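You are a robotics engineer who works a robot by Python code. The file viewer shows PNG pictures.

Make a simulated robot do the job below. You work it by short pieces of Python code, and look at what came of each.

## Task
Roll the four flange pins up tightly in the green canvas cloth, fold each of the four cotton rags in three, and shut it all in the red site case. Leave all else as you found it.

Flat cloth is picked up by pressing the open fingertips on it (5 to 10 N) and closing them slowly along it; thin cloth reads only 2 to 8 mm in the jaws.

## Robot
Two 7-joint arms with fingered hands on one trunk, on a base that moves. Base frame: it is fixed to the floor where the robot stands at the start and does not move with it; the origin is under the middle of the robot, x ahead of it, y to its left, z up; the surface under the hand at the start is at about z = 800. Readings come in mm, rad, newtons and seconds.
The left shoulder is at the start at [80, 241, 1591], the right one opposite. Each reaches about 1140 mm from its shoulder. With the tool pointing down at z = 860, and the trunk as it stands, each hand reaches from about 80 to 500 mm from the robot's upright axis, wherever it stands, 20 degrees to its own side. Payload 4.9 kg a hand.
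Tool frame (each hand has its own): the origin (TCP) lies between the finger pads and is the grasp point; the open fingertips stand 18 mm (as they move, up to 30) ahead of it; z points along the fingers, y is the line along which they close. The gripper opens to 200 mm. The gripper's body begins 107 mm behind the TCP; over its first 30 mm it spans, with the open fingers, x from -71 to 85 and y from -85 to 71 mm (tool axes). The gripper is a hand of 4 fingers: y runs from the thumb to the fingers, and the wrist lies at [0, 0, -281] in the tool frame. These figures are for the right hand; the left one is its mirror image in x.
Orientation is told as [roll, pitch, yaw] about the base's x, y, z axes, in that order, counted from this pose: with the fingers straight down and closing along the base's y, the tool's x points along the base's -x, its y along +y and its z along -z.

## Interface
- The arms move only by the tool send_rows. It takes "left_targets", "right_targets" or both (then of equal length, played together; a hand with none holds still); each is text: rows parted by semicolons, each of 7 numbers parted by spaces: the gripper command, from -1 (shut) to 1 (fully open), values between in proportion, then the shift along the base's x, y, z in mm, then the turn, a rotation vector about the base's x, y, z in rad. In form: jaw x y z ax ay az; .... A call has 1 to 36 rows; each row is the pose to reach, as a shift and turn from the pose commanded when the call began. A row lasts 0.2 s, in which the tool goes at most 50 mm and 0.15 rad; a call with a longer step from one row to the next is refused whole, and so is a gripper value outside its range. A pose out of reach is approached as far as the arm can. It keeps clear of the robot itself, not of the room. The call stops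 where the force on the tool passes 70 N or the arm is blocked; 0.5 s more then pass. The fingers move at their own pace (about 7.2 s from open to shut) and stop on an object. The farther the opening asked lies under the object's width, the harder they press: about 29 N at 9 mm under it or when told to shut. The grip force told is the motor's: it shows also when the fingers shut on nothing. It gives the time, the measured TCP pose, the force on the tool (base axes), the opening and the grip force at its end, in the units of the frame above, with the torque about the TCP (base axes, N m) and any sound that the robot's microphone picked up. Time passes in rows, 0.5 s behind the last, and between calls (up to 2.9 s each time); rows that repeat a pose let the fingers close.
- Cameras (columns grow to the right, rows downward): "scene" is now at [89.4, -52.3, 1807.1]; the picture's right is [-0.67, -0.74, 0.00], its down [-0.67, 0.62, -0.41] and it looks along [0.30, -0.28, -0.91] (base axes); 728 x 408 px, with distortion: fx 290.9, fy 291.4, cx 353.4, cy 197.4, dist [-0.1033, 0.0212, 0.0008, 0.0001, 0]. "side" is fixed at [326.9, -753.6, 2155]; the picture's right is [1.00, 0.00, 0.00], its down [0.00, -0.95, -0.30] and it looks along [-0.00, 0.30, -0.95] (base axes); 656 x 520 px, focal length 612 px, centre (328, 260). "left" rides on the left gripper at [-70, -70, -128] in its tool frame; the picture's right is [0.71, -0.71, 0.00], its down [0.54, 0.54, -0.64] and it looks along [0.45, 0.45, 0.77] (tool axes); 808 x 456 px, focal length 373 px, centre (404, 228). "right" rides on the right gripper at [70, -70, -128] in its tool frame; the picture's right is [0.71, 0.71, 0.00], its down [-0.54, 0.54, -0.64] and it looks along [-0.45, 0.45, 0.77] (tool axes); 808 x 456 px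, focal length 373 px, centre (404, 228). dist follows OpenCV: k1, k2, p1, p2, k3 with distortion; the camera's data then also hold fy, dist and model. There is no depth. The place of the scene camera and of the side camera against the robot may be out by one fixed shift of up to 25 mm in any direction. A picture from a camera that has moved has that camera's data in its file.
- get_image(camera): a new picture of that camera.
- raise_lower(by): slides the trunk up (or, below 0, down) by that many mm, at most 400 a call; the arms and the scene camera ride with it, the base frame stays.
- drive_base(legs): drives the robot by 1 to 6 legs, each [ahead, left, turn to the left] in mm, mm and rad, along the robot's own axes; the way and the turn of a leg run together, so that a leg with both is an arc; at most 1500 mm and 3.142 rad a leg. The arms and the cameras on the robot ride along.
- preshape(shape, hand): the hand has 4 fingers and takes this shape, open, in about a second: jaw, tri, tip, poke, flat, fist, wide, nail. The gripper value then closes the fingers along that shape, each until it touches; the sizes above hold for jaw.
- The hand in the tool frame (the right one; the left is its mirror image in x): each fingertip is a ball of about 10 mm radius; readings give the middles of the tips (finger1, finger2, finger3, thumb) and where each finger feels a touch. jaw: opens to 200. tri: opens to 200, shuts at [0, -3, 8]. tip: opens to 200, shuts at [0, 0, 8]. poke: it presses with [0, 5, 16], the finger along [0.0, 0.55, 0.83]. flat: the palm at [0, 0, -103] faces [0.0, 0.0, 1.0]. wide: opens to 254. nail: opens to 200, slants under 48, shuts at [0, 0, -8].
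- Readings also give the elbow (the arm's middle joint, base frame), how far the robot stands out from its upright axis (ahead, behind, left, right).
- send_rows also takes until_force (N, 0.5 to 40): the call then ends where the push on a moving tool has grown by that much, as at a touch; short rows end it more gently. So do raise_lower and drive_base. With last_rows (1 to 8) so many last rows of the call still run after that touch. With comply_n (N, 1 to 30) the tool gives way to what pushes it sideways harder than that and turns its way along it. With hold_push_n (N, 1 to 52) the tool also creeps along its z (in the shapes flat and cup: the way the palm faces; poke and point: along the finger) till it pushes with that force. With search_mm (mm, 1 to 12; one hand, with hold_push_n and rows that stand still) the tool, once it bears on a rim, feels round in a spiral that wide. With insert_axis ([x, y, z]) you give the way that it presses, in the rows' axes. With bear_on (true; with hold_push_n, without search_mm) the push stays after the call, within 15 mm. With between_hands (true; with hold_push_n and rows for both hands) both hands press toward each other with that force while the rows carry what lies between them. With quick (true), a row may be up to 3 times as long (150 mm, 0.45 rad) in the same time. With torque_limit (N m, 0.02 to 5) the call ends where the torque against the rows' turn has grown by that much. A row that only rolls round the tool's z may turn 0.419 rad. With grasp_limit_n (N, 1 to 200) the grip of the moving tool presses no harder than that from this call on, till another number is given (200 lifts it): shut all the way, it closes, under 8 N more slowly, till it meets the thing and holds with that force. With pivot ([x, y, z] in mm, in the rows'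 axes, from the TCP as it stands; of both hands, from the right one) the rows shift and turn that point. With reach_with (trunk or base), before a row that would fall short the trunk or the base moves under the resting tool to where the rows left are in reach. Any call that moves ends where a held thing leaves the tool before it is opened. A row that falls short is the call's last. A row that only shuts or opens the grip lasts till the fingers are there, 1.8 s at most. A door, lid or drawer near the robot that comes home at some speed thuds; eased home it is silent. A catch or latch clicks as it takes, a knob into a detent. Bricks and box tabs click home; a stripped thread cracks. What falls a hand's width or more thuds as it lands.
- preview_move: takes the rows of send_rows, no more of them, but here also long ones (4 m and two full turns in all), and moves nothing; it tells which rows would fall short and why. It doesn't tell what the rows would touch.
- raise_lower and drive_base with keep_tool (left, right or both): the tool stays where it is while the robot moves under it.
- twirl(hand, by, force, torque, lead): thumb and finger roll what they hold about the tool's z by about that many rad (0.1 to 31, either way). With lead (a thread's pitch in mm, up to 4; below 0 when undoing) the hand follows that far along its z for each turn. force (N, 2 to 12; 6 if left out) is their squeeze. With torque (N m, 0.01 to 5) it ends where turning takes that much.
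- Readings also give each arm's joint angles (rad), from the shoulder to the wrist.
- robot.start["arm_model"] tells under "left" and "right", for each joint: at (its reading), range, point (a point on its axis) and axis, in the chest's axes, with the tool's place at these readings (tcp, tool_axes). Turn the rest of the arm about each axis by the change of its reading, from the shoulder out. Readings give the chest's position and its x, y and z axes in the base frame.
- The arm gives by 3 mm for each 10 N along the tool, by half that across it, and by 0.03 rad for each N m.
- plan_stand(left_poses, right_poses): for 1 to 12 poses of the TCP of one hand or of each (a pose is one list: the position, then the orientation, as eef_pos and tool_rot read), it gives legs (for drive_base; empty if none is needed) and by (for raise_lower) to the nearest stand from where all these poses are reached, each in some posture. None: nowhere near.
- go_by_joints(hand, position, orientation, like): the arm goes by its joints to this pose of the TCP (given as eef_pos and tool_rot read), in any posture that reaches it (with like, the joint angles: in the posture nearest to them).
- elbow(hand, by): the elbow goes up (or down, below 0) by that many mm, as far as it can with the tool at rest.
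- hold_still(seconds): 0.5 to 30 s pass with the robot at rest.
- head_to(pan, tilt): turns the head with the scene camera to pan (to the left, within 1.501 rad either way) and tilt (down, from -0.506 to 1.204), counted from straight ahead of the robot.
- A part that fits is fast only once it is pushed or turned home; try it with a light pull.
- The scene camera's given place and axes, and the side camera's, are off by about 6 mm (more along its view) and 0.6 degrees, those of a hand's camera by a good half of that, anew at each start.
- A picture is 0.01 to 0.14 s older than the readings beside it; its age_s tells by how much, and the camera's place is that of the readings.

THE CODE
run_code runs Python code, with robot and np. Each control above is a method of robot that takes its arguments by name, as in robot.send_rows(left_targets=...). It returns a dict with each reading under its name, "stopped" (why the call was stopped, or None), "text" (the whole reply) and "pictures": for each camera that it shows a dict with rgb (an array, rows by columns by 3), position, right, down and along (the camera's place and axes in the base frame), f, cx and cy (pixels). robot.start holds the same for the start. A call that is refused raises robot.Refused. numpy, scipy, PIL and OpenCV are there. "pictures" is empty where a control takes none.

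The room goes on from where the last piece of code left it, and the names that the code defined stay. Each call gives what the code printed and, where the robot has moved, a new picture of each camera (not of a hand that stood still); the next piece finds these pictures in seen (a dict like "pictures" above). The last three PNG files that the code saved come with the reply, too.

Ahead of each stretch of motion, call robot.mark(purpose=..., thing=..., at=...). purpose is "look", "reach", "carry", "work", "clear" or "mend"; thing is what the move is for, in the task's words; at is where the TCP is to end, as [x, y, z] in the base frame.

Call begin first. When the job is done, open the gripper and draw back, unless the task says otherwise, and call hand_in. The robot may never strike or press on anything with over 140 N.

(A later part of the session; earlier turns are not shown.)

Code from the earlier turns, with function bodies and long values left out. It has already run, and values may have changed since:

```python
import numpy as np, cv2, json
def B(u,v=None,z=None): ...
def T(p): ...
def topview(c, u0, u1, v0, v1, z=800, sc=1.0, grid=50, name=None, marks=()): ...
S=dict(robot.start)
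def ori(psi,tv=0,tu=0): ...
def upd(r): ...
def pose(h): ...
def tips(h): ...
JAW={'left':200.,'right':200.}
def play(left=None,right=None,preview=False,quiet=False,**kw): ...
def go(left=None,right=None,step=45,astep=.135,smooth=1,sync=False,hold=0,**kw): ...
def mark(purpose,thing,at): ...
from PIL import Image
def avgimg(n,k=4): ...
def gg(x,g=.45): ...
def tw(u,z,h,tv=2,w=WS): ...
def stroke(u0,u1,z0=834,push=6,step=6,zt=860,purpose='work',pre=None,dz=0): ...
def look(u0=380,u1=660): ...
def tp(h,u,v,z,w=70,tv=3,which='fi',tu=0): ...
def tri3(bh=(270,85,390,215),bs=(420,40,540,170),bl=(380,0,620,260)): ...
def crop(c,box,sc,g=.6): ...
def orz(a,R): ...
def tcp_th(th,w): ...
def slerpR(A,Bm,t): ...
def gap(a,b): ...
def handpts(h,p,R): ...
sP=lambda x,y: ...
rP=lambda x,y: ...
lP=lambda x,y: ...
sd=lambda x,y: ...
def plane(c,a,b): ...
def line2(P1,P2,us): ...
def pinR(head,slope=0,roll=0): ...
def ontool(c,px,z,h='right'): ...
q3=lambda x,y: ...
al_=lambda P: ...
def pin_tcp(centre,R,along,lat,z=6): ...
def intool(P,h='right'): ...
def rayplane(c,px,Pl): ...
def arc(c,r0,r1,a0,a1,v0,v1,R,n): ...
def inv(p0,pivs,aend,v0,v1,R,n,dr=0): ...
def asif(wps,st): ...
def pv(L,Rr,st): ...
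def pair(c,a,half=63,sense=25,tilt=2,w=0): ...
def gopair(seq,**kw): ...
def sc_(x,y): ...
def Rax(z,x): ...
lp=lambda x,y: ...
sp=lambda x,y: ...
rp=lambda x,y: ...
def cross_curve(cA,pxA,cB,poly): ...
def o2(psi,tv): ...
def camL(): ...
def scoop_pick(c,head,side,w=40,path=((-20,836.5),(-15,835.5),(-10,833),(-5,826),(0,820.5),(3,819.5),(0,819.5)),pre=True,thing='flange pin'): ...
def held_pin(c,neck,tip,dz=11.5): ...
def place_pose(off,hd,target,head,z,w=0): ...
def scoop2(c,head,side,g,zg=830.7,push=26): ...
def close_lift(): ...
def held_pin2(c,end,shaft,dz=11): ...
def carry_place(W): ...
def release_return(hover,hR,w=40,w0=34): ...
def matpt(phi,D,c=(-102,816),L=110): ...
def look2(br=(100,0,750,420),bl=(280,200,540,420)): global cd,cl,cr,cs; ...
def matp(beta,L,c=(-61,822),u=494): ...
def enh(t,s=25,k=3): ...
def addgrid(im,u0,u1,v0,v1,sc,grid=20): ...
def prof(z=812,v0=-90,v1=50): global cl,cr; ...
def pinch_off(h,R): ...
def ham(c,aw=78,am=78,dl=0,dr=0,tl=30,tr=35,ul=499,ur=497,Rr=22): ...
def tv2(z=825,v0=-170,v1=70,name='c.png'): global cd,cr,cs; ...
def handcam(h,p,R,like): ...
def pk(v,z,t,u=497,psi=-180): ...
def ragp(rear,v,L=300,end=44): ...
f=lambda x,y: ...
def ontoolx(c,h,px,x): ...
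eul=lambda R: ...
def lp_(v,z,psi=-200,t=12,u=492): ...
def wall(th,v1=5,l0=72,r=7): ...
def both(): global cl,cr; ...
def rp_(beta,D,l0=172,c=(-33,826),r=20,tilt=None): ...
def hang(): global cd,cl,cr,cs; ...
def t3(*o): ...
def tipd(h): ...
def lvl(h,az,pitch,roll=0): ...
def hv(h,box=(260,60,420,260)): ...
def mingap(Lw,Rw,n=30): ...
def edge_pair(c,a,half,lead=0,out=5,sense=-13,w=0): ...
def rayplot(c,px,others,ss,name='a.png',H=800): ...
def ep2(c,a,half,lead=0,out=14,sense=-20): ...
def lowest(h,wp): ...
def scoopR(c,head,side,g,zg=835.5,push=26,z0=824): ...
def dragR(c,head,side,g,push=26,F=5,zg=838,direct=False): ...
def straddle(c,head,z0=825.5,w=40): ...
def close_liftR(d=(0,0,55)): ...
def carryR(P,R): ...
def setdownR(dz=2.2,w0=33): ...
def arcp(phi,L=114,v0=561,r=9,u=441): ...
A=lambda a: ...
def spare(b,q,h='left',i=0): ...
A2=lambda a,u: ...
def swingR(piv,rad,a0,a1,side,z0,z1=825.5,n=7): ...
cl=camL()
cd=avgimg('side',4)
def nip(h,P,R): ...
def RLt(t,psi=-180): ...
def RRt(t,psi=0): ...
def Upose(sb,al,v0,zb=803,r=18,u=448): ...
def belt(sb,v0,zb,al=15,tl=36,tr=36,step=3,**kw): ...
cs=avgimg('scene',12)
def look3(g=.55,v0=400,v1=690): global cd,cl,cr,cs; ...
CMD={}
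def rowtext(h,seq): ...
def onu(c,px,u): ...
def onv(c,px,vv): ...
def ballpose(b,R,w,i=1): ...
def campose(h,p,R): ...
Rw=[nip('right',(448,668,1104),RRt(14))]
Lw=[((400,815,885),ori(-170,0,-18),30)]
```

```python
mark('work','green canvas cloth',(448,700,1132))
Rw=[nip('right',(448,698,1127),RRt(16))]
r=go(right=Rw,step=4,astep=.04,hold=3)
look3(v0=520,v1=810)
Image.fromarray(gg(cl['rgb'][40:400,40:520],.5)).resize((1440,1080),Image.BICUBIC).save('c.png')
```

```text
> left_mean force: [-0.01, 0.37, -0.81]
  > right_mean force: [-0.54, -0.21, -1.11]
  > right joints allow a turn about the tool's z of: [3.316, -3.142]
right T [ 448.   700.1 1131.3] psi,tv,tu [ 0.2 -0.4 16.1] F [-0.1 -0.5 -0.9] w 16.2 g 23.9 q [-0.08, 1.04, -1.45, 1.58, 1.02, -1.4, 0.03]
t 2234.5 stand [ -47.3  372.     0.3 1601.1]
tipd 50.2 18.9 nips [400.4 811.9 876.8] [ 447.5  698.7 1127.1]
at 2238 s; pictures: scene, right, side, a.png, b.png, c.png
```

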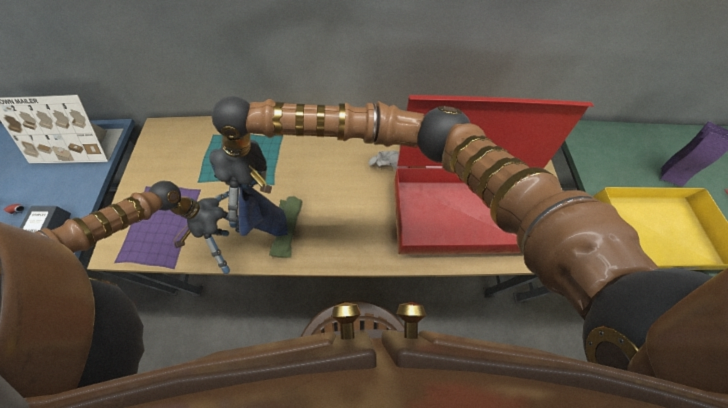

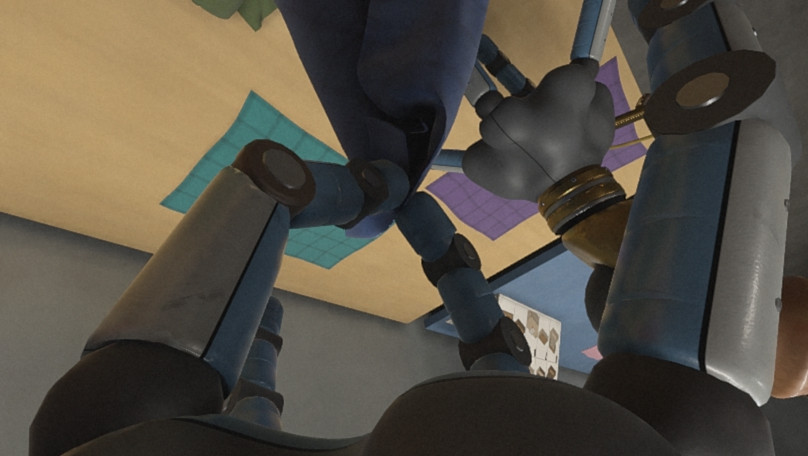

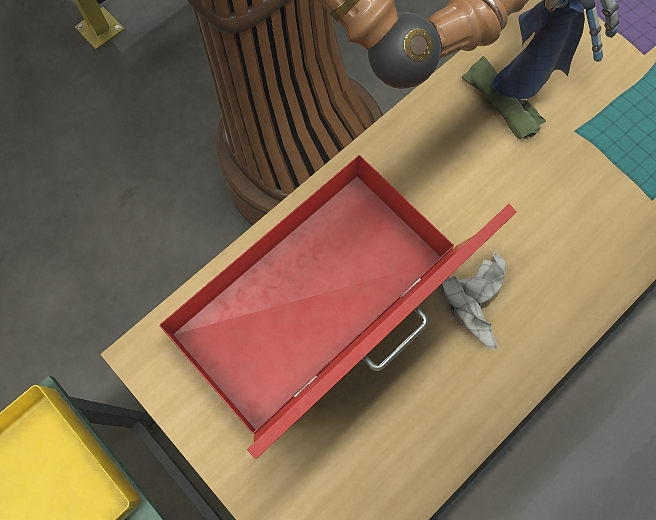

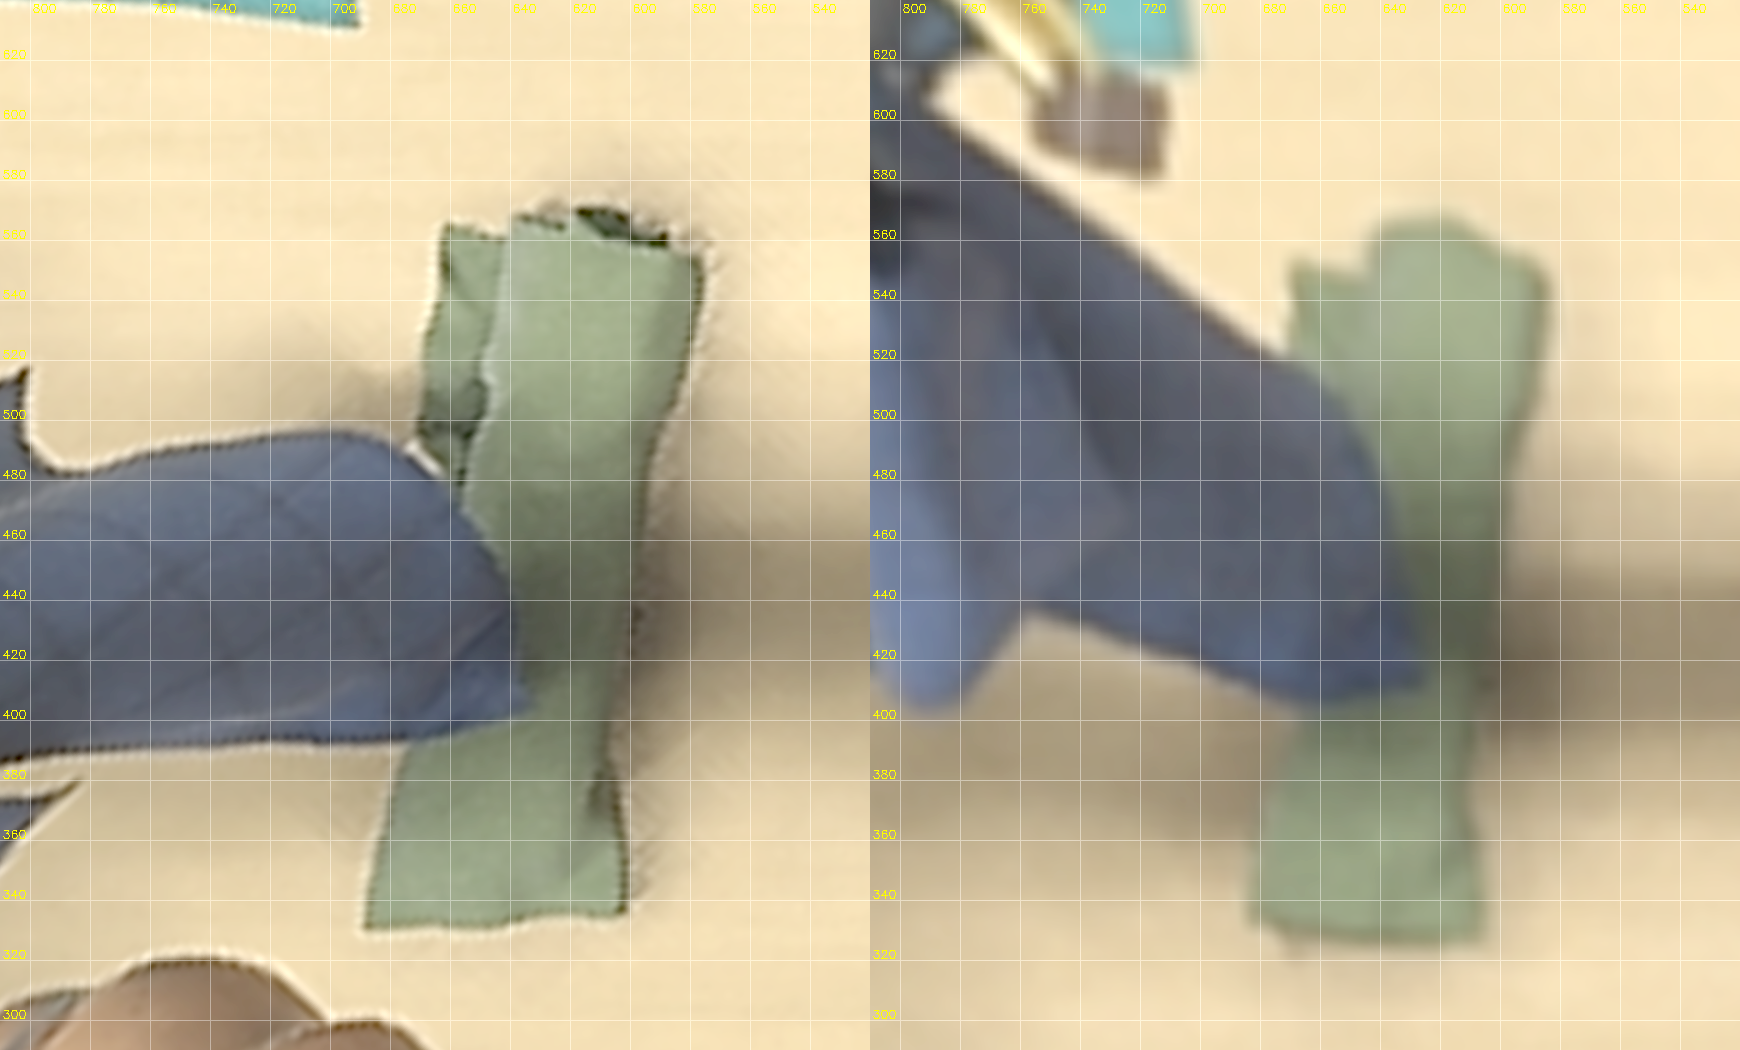

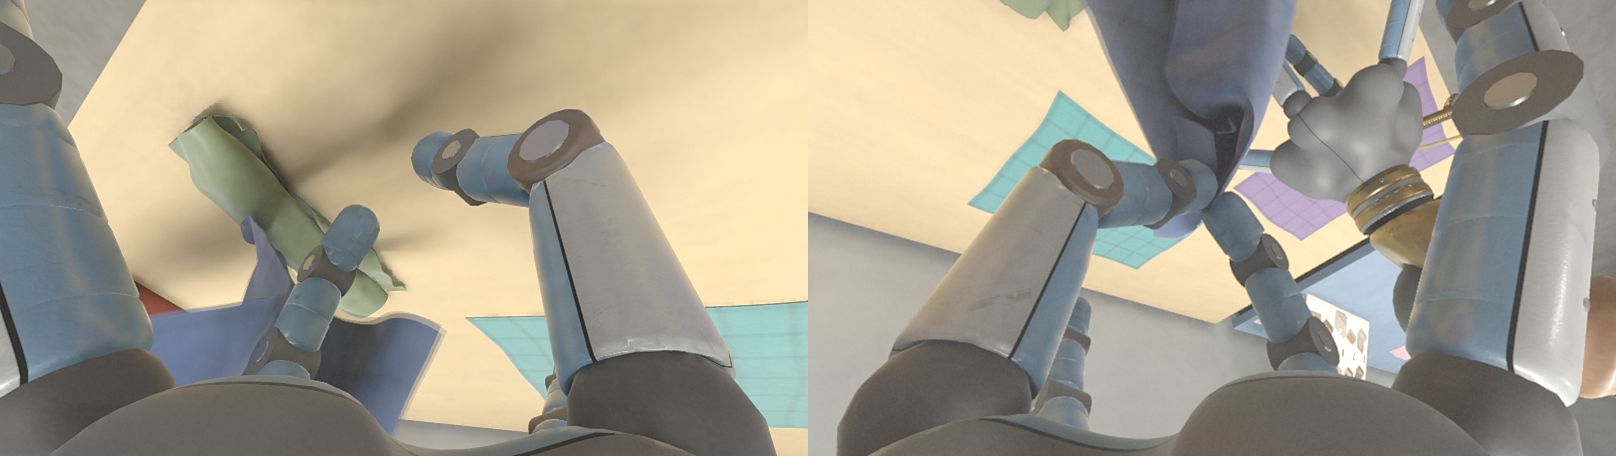

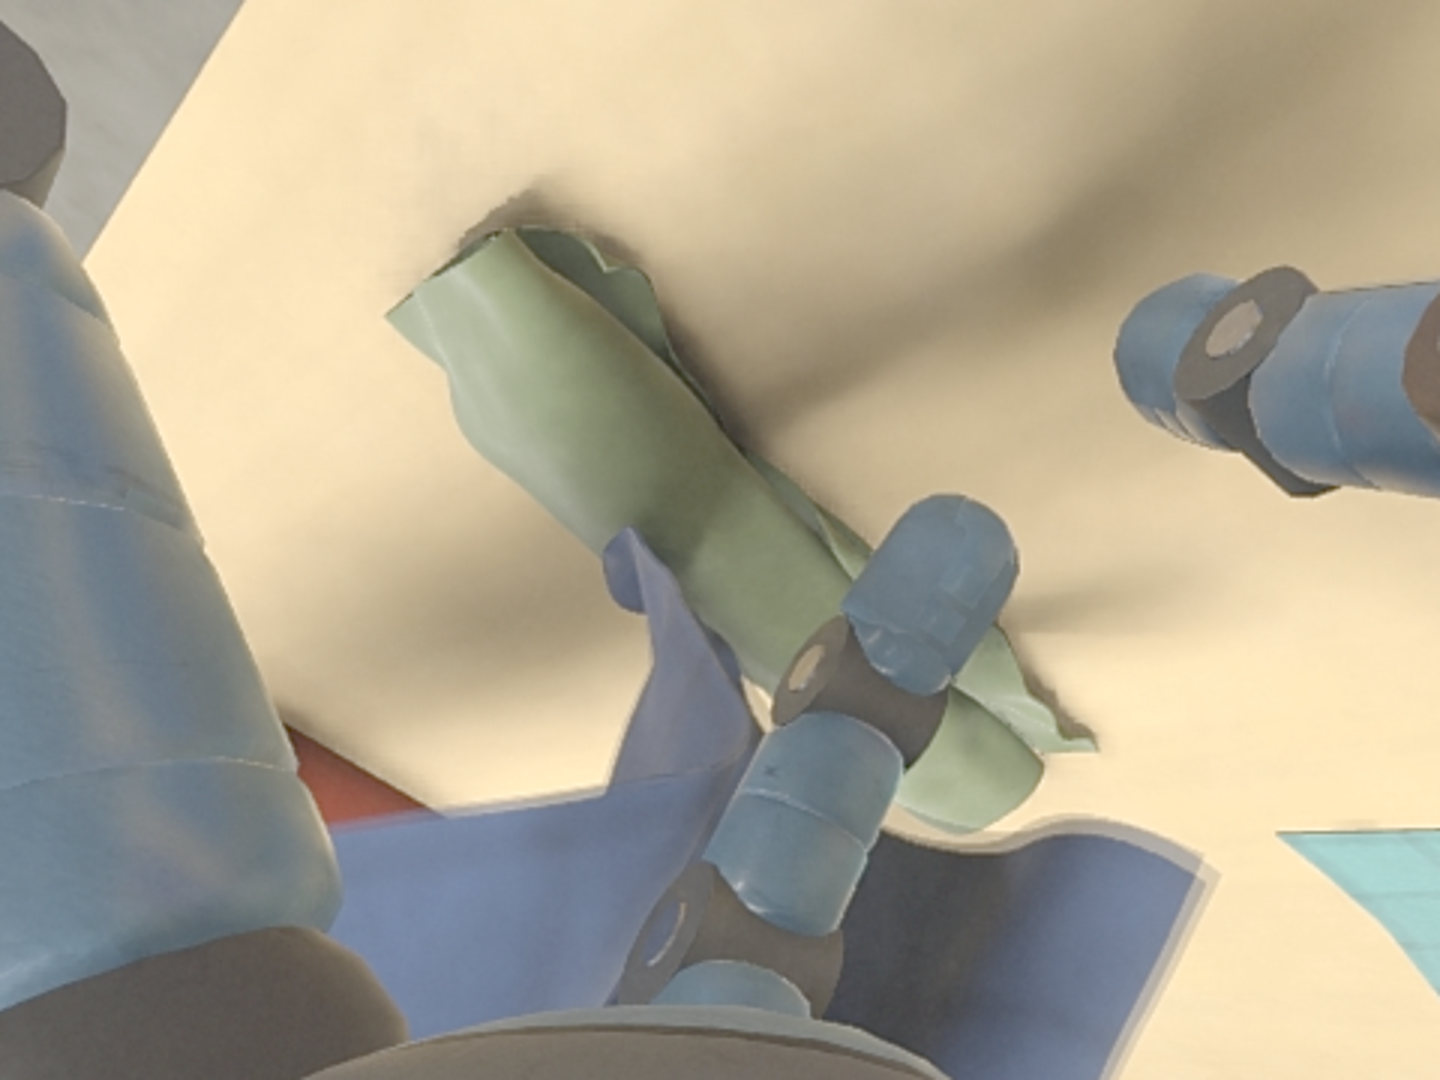

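```python
mark('mend','cotton rag',(448,405,1200))
go(right=[nip('right',(448,660,1190),RRt(12)),nip('right',(448,520,1205),RRt(6)),nip('right',(448,405,1200),RRt(0))],left=[((420,800,915),ori(-160,0,-10),60)],step=28,smooth=2,quiet=True)
upd(robot.preshape(shape='jaw',hand='left'));JAW['left']=200
mark('mend','green canvas cloth',(448,633,895))
r=go(left=[((440,700,925),ori(-146),150),((448,633,900),ori(-143),110)],step=11,astep=.05,hold=2)
look3(v0=480,v1=770)
Image.fromarray(gg(topview(cl,310,600,540,730,z=820,sc=3.6,grid=10),.55)).save('c.png');print(tips('left'))
```

```text
> left_mean force: [0.28, 1.79, 0.07]
  > right_mean force: [-1.19, 0.39, -0.24]
  > left joints allow a turn about the tool's z of: [3.491, -3.665]
left T [447.7 632.6 899.8] psi,tv,tu [-143.     0.2   -0.3] F [-1.1  1.5  0. ] w 110.0 g 0.0 q [1.15, 1.0, -2.17, 1.84, 0.83, -1.24, 0.06]
t 2246.7 stand [ -47.3  372.     0.3 1601.3]
tipd 129.3 18.9 nips [447.1 633.2 891.6] [ 448.1  404.7 1200.1]
[[395.9 594.2 892.1]
 [485.8 581.4 892.2]
 [499.5 670.9 891.8]
 [408.5 685.  891.1]]
at 2247 s; pictures: scene, right, left, side, a.png, b.png, c.png
```

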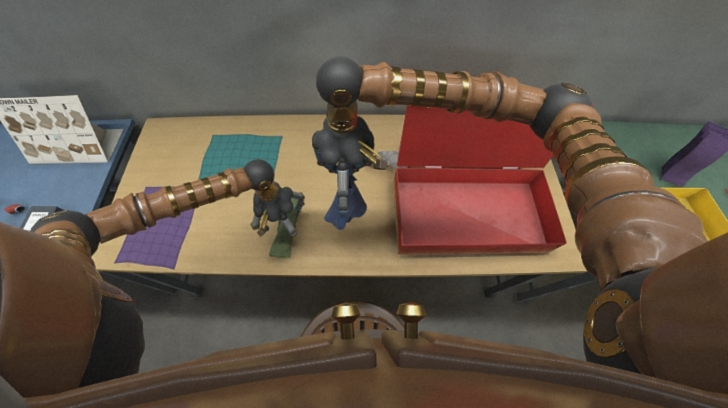

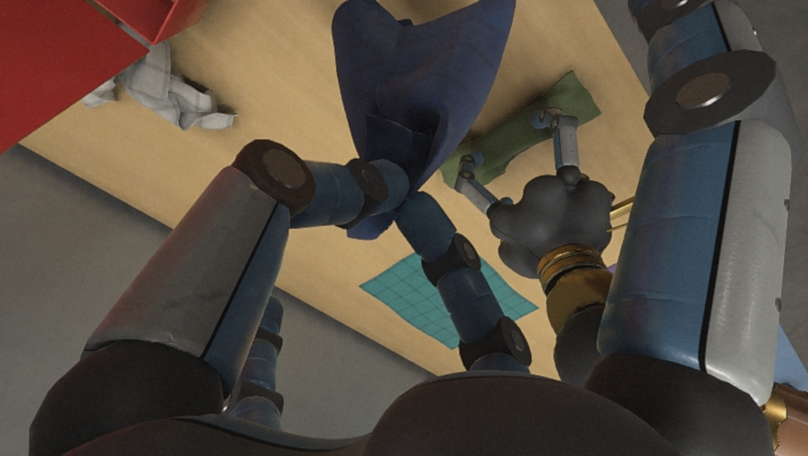

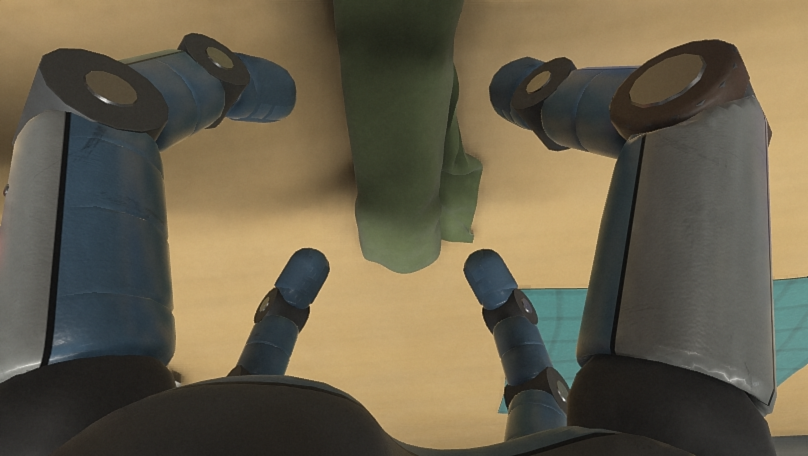

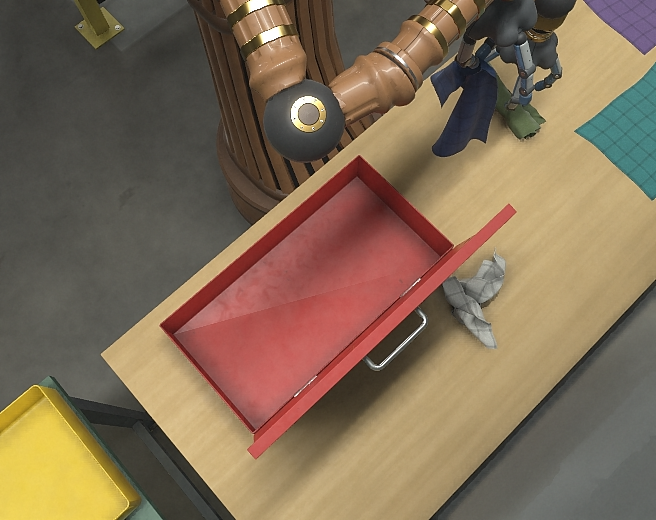

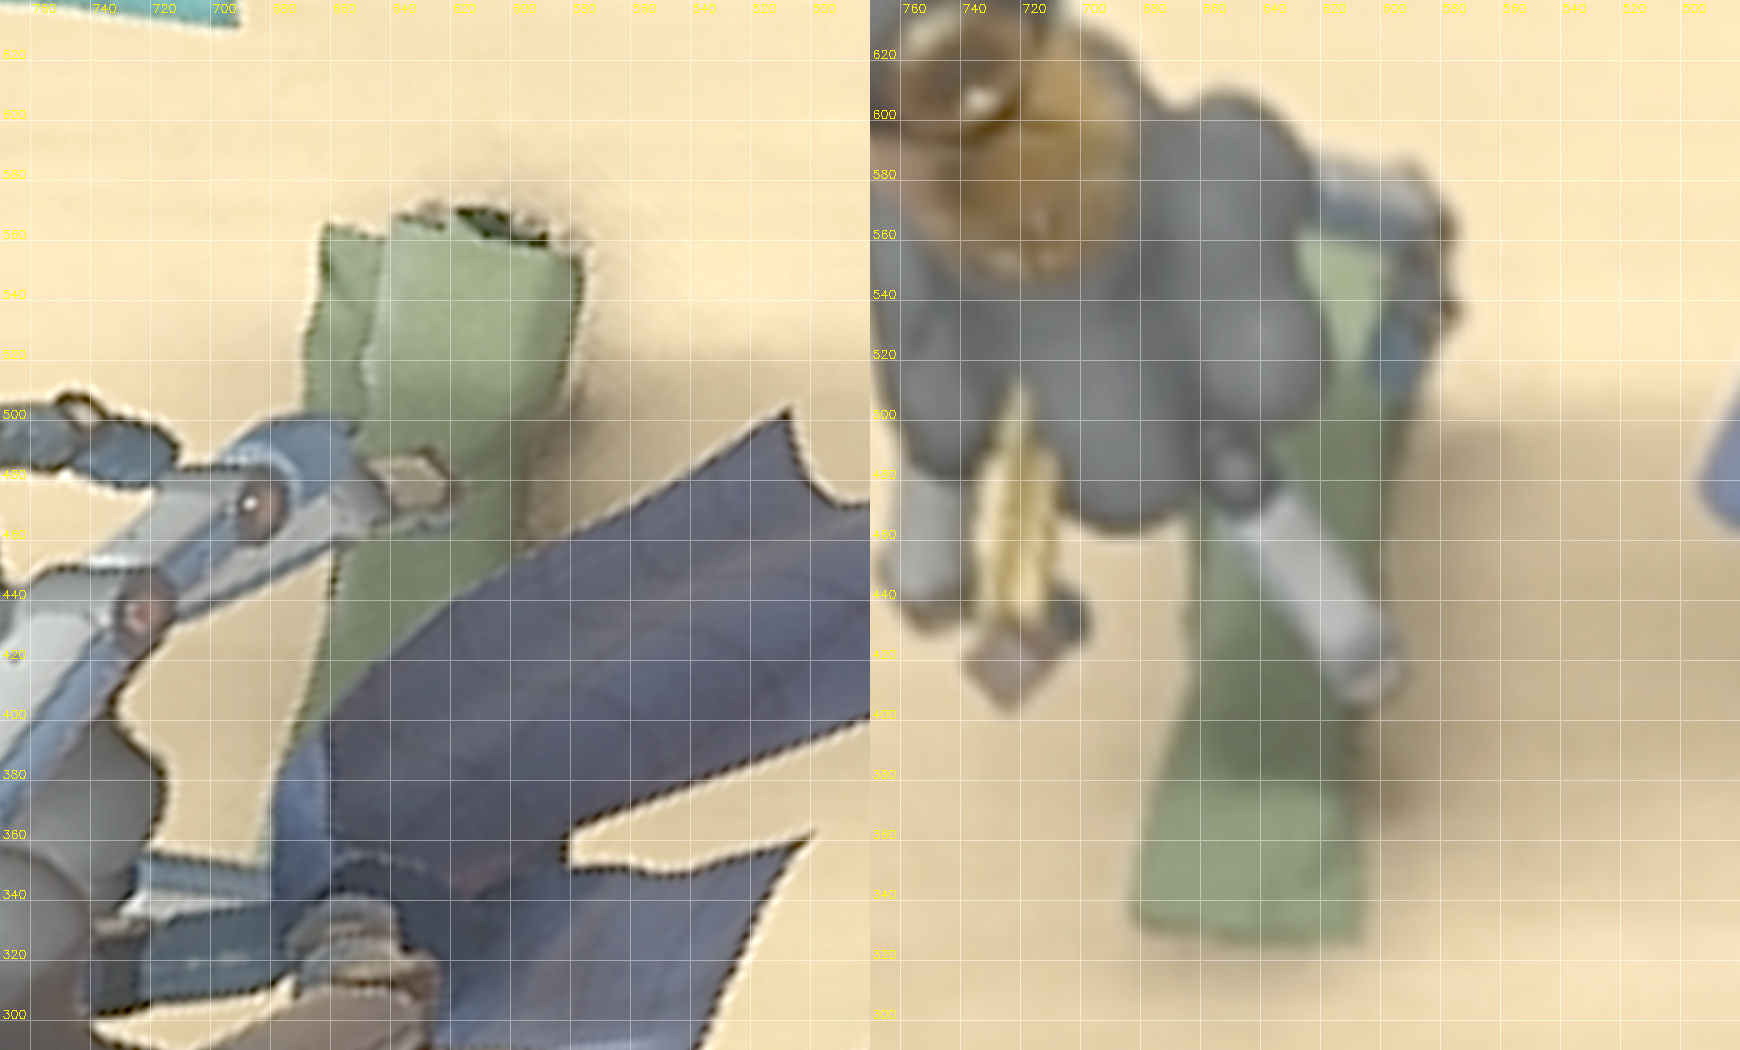

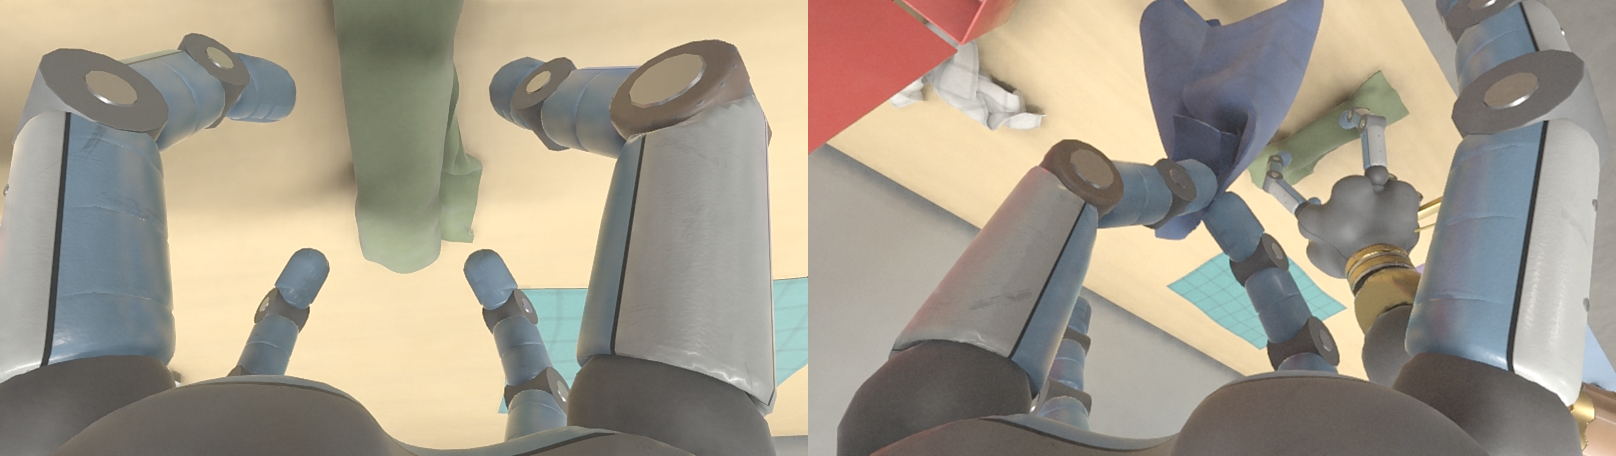

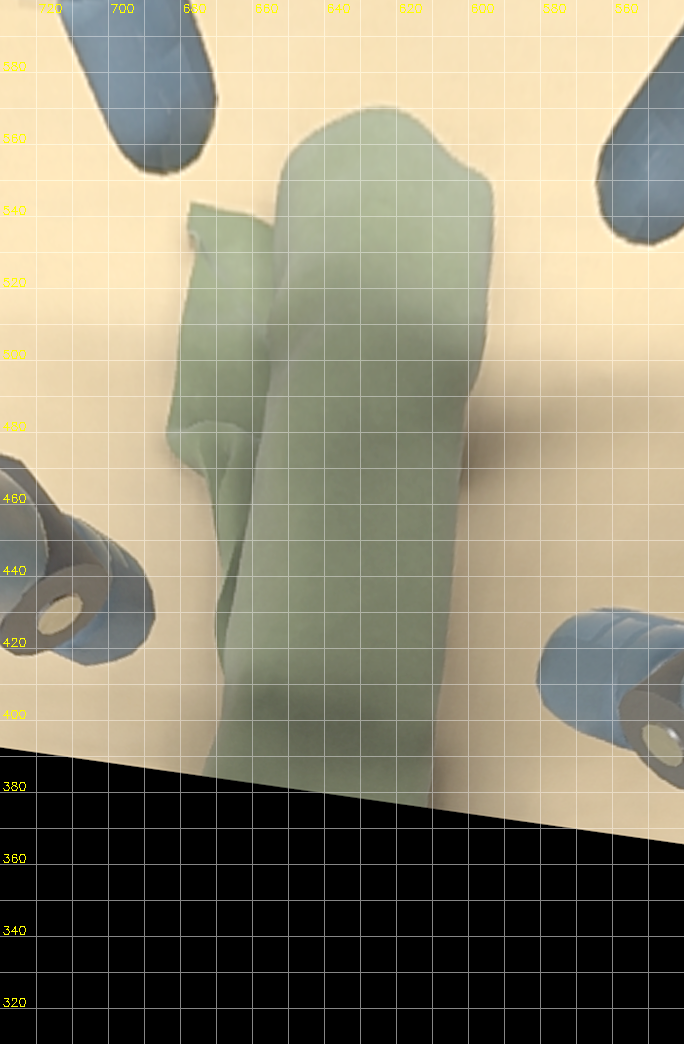

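```python
R=ori(-142);P=np.array([449,634,820.5]);mark('mend','green canvas cloth',P)
go(left=[(P+[0,0,25],R,108),(P,R,104)],step=14,quiet=True);print(T(S['left_force']))
r=play(left=[(P,R,0)]*12,grasp_limit_n=22,quiet=True);print(tips('left'),S['left_fingertips'],T(S['left_force']))
r=go(left=[(P+[0,0,12],R,0),(P+[0,10,45],R,0)],step=8,hold=3)
look3(v0=480,v1=770);print(tips('left'))
```

```text
[-1.4  0.6 -0.9]
[[424.7 614.5 811.7]
 [476.9 596.2 813.7]
 [482.7 662.7 812. ]
 [420.5 669.2 812.9]] [[-30.6, 0.6, 9.7], [-0.7, 47.2, 7.8], [44.8, -1.7, 9.4], [-0.2, -45.1, 8.4]] [-1.7  1.3  0.8]
  > left_mean force: [0.45, 1.68, -10.82]
  > left_touch: [-, [4.6, 20.1, -0.6], -, -]
  > right_mean force: [-1.26, 0.39, -0.25]
  > left joints allow a turn about the tool's z of: [3.491, -3.665]
left T [449.2 644.  864.7] psi,tv,tu [-142.     0.4    0. ] F [ -0.9   1.4 -10.8] w 39.5 g 21.8 q [1.16, 0.97, -2.19, 1.75, 0.81, -1.2, 0.03]
t 2254.5 stand [ -47.3  372.     0.3 1601.2]
tipd 51.1 18.9 nips [449.8 643.3 859.6] [ 448.4  404.7 1200. ]
[[445.  626.7 859.6]
 [465.2 622.9 858.6]
 [461.9 666.9 859.5]
 [434.4 663.7 860.7]]
at 2255 s; pictures: scene, left, side, a.png, b.png
```

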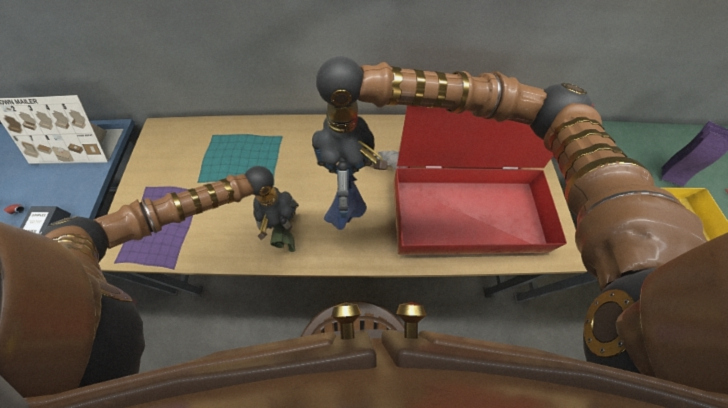

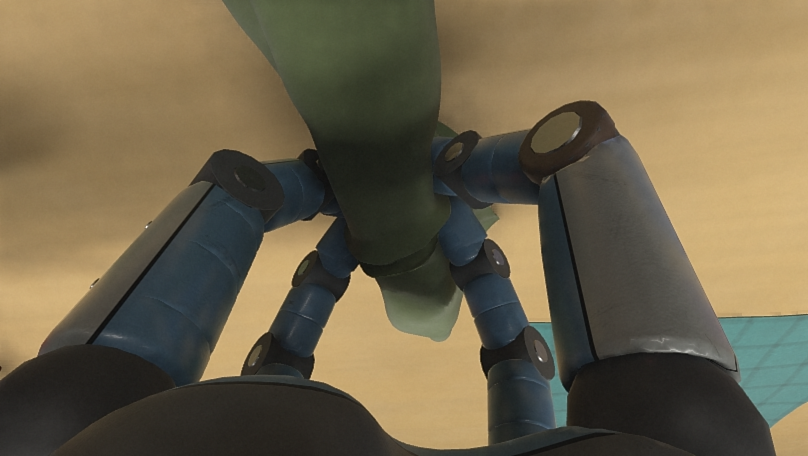

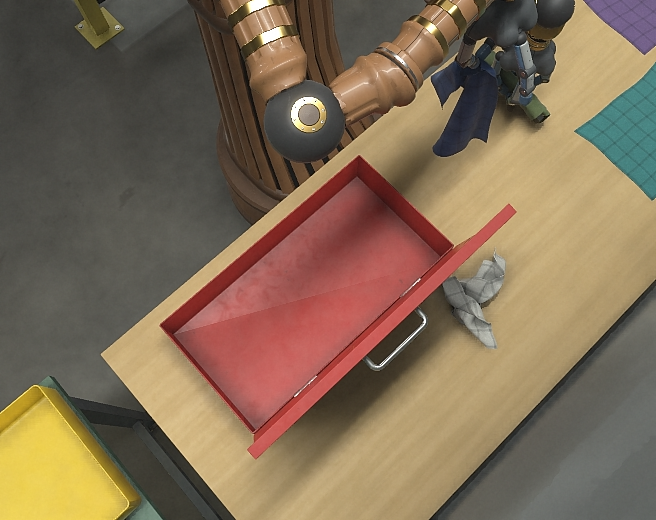

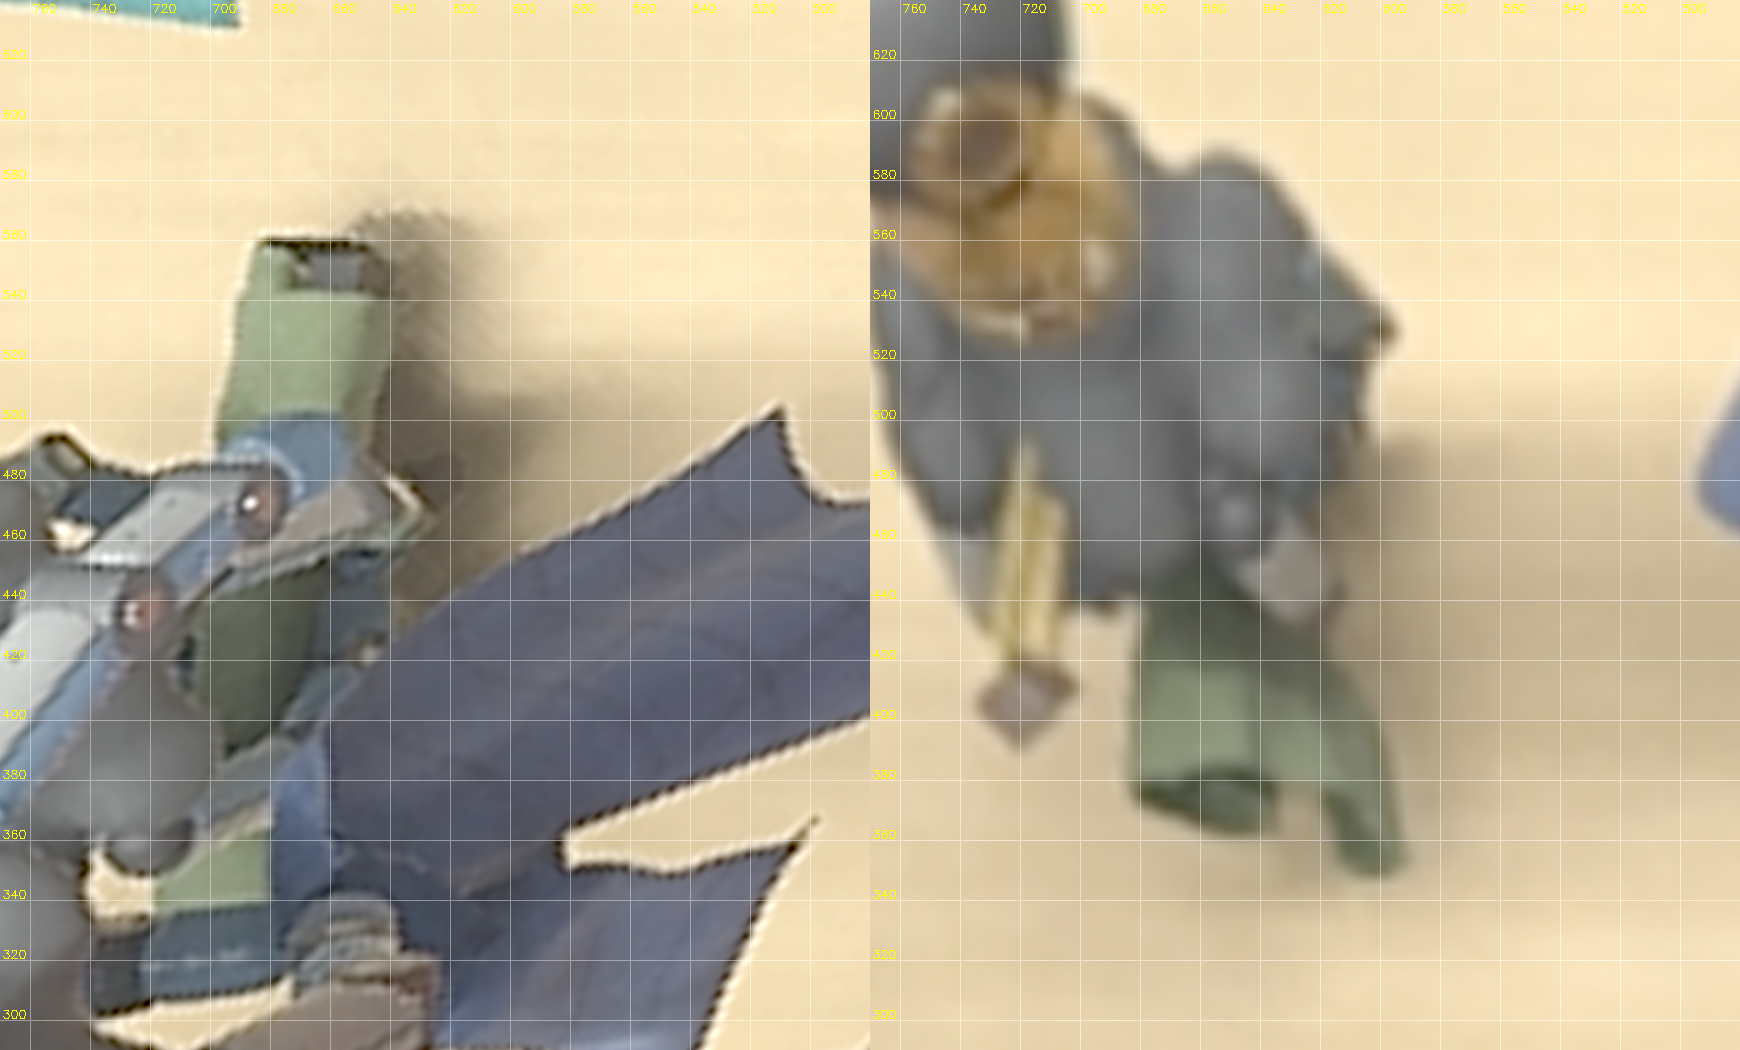

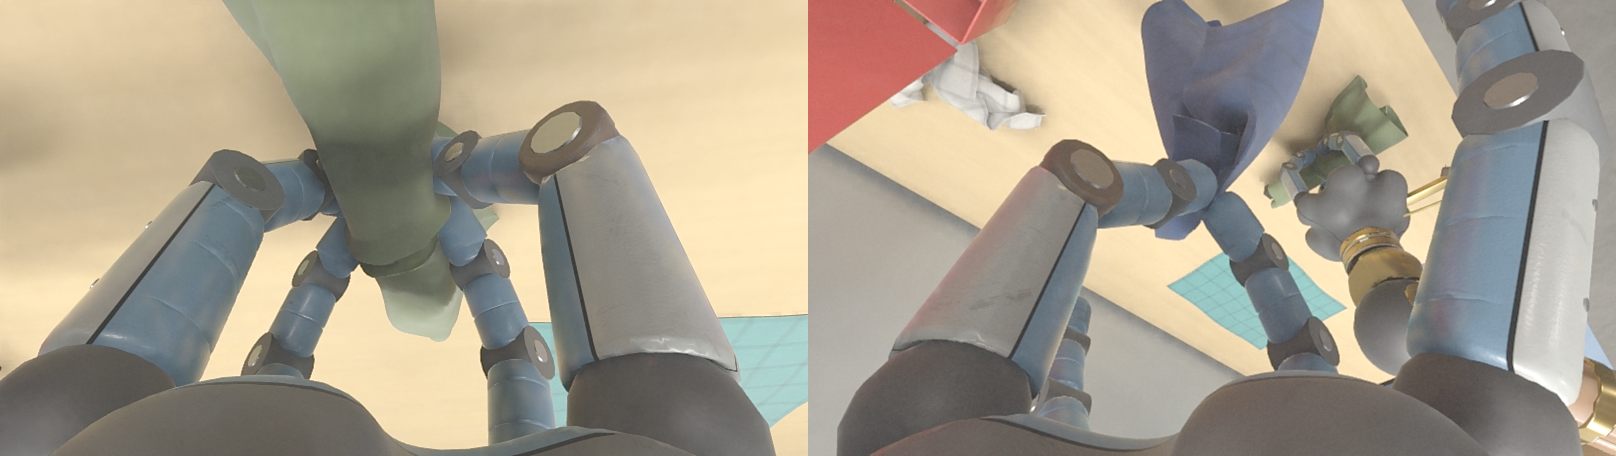

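```python
R=ori(-142);mark('mend','cotton rag',(448,778,828))
Lw=[((449,690,900),R,0),((449,800,915),R,0),((449,900,915),R,0),((449,955,910),R,0),((449,960,905),R,0)]
Rw=[nip('right',(448,395,1172),RRt(0)),nip('right',(448,440,1125),RRt(0)),nip('right',(448,560,1020),RRt(0)),nip('right',(448,700,895),RRt(4)),nip('right',(448,778,822),RRt(6))]
print(min(mingap(Lw,Rw)))
r=go(left=Lw,right=Rw,sync=True,step=17,smooth=2,hold=2)
def tops(v0=380,v1=860,u0=270,u1=660,z=803,name='a.png',sc=1.95):
    global cs,cd
    cs=avgimg('scene',5);cd=avgimg('side',5)
    Image.fromarray(np.hstack([gg(topview(c_,u0,u1,v0,v1,z=z,sc=sc,grid=20),.6) for c_ in (cd,cs)])).save(name)
tops()
```

```text
(79, 197)
  > left_touch: [-, [5.1, 21.6, 1.4], -, -]
  > left joints allow a turn about the tool's z of: [2.443, -4.363]
  > right joints allow a turn about the tool's z of: [3.316, -2.618]
left T [449.6 957.4 907.3] psi,tv,tu [-142.    -0.2   -0.1] F [ -0.8   1.7 -10.8] w 37.0 g 22.2 q [1.45, 1.23, -2.18, 1.55, 1.18, -0.99, -0.59]
right T [449.8 744.2 859.1] psi,tv,tu [-0.1 -0.1  4.9] F [ 0.7 -1.1 -0.3] w 16.2 g 23.9 q [-0.63, 0.94, -1.43, 0.57, 1.11, -1.03, -0.31]
t 2262.4 stand [ -47.3  372.     0.3 1601. ]
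  > left_touch: [-, [4.9, 21.2, 0.3], -, -]
  > right hand out of reach, approached as far as the arm can: row 2 (row 2: the arm is stretched; short by 15.0 mm and 0.0 rad)
  > left joints allow a turn about the tool's z of: [2.443, -4.363]
  > right joints allow a turn about the tool's z of: [3.491, -2.443]
left T [448.  960.2 906.3] psi,tv,tu [-142.    -0.2   -0.1] F [  0.1   0.9 -12.4] w 36.8 g 21.9 q [1.45, 1.23, -2.18, 1.54, 1.18, -0.99, -0.6]
right T [448.7 758.8 846.5] psi,tv,tu [0.3 0.1 5.6] F [-0.4 -0.2 -0.7] w 16.2 g 24.2 q [-0.88, 0.98, -1.34, 0.13, 1.31, -0.92, -0.56]
t 2264.3 stand [ -47.3  372.     0.3 1601.1]
at 2265 s; pictures: scene, right, left, side, a.png
```

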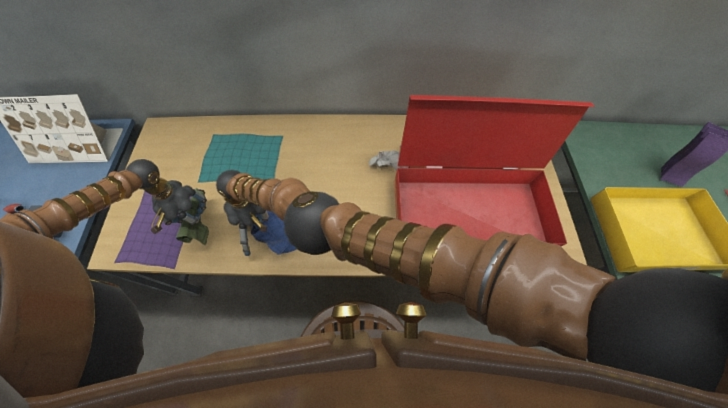

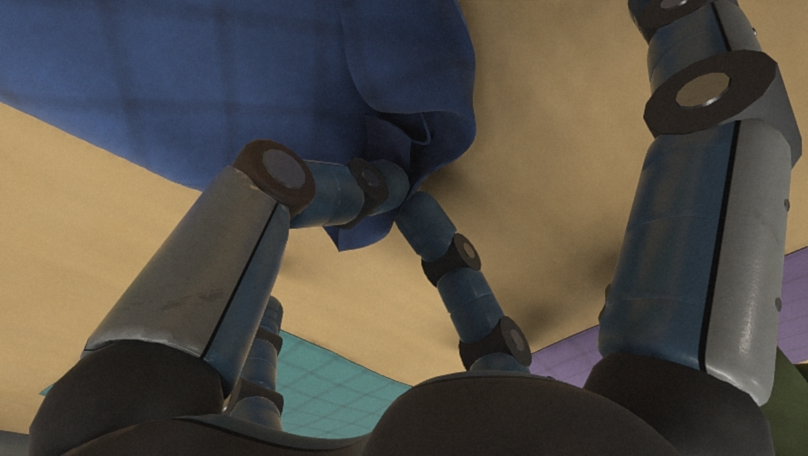

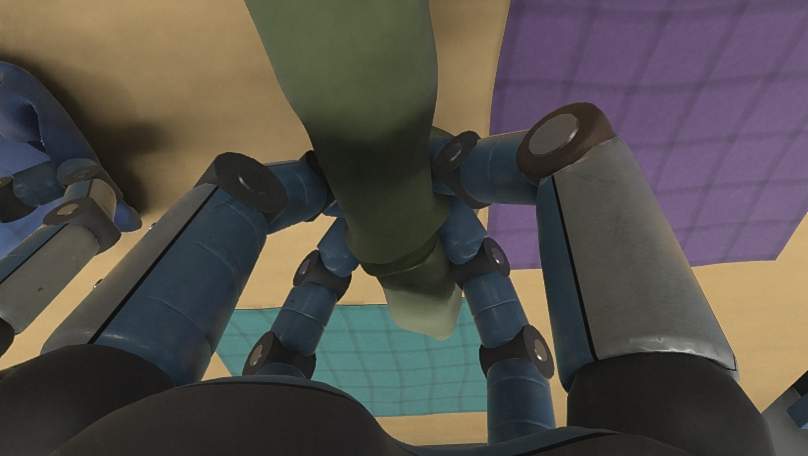

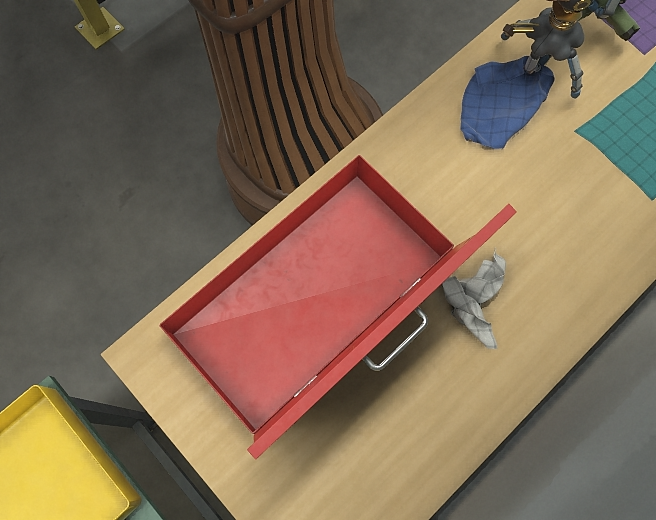

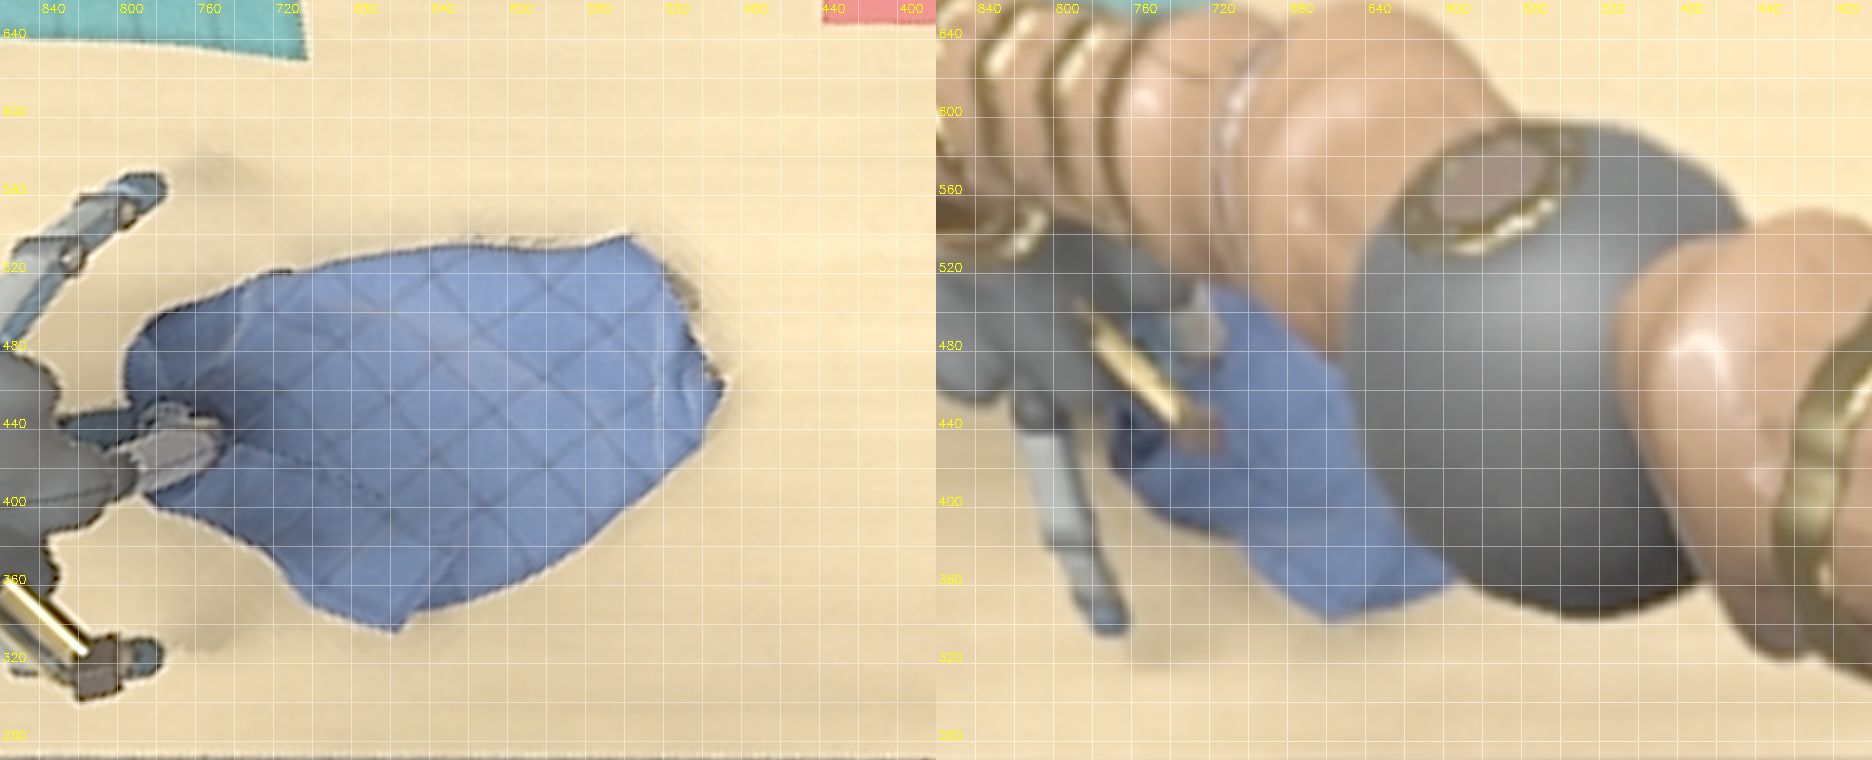

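```python
CMD['right']=nip('right',(448,778,822),RRt(6))[:2]
p,R=pose('right');p=T(p)
play(right=[(np.array([448,762,842.]),R,0),(np.array([448,745,862.]),R,0)],quiet=True);print(T(pose('right')[0]))
mark('mend','cotton rag',(448,380,1200))
r=go(right=[nip('right',(448,600,1010),RRt(0)),nip('right',(448,430,1170),RRt(0)),nip('right',(448,370,1195),RRt(0))],step=30,smooth=2,hold=5)
cs=avgimg('scene',4);cd=avgimg('side',4);cl=camL();cr=avgimg('right',2)
Image.fromarray(np.hstack([np.array(Image.fromarray(gg(cd['rgb'][40:200,390:520],.7)).resize((780,960),Image.BICUBIC)),np.array(Image.fromarray(gg(cs['rgb'][110:270,290:420],.7)).resize((780,960),Image.BICUBIC))])).save('a.png')
```

```text
[446.5 720.5 884.6]
  > left_mean force: [0.19, 0.99, -10.61]
  > left_touch: [-, [6.1, 20.8, 1.2], -, -]
  > right_mean force: [-0.71, 0.28, -1.3]
  > right joints allow a turn about the tool's z of: [3.142, -3.142]
right T [ 448.3  372.5 1199.8] psi,tv,tu [-0.1 -0.1 -0. ] F [-0.7 -0.4 -1.2] w 16.2 g 23.9 q [0.53, 1.21, -1.64, 2.14, 1.22, -1.7, 0.03]
t 2271.8 stand [ -47.3  372.     0.3 1600.6]
at 2276 s; pictures: scene, right, side, a.png
```

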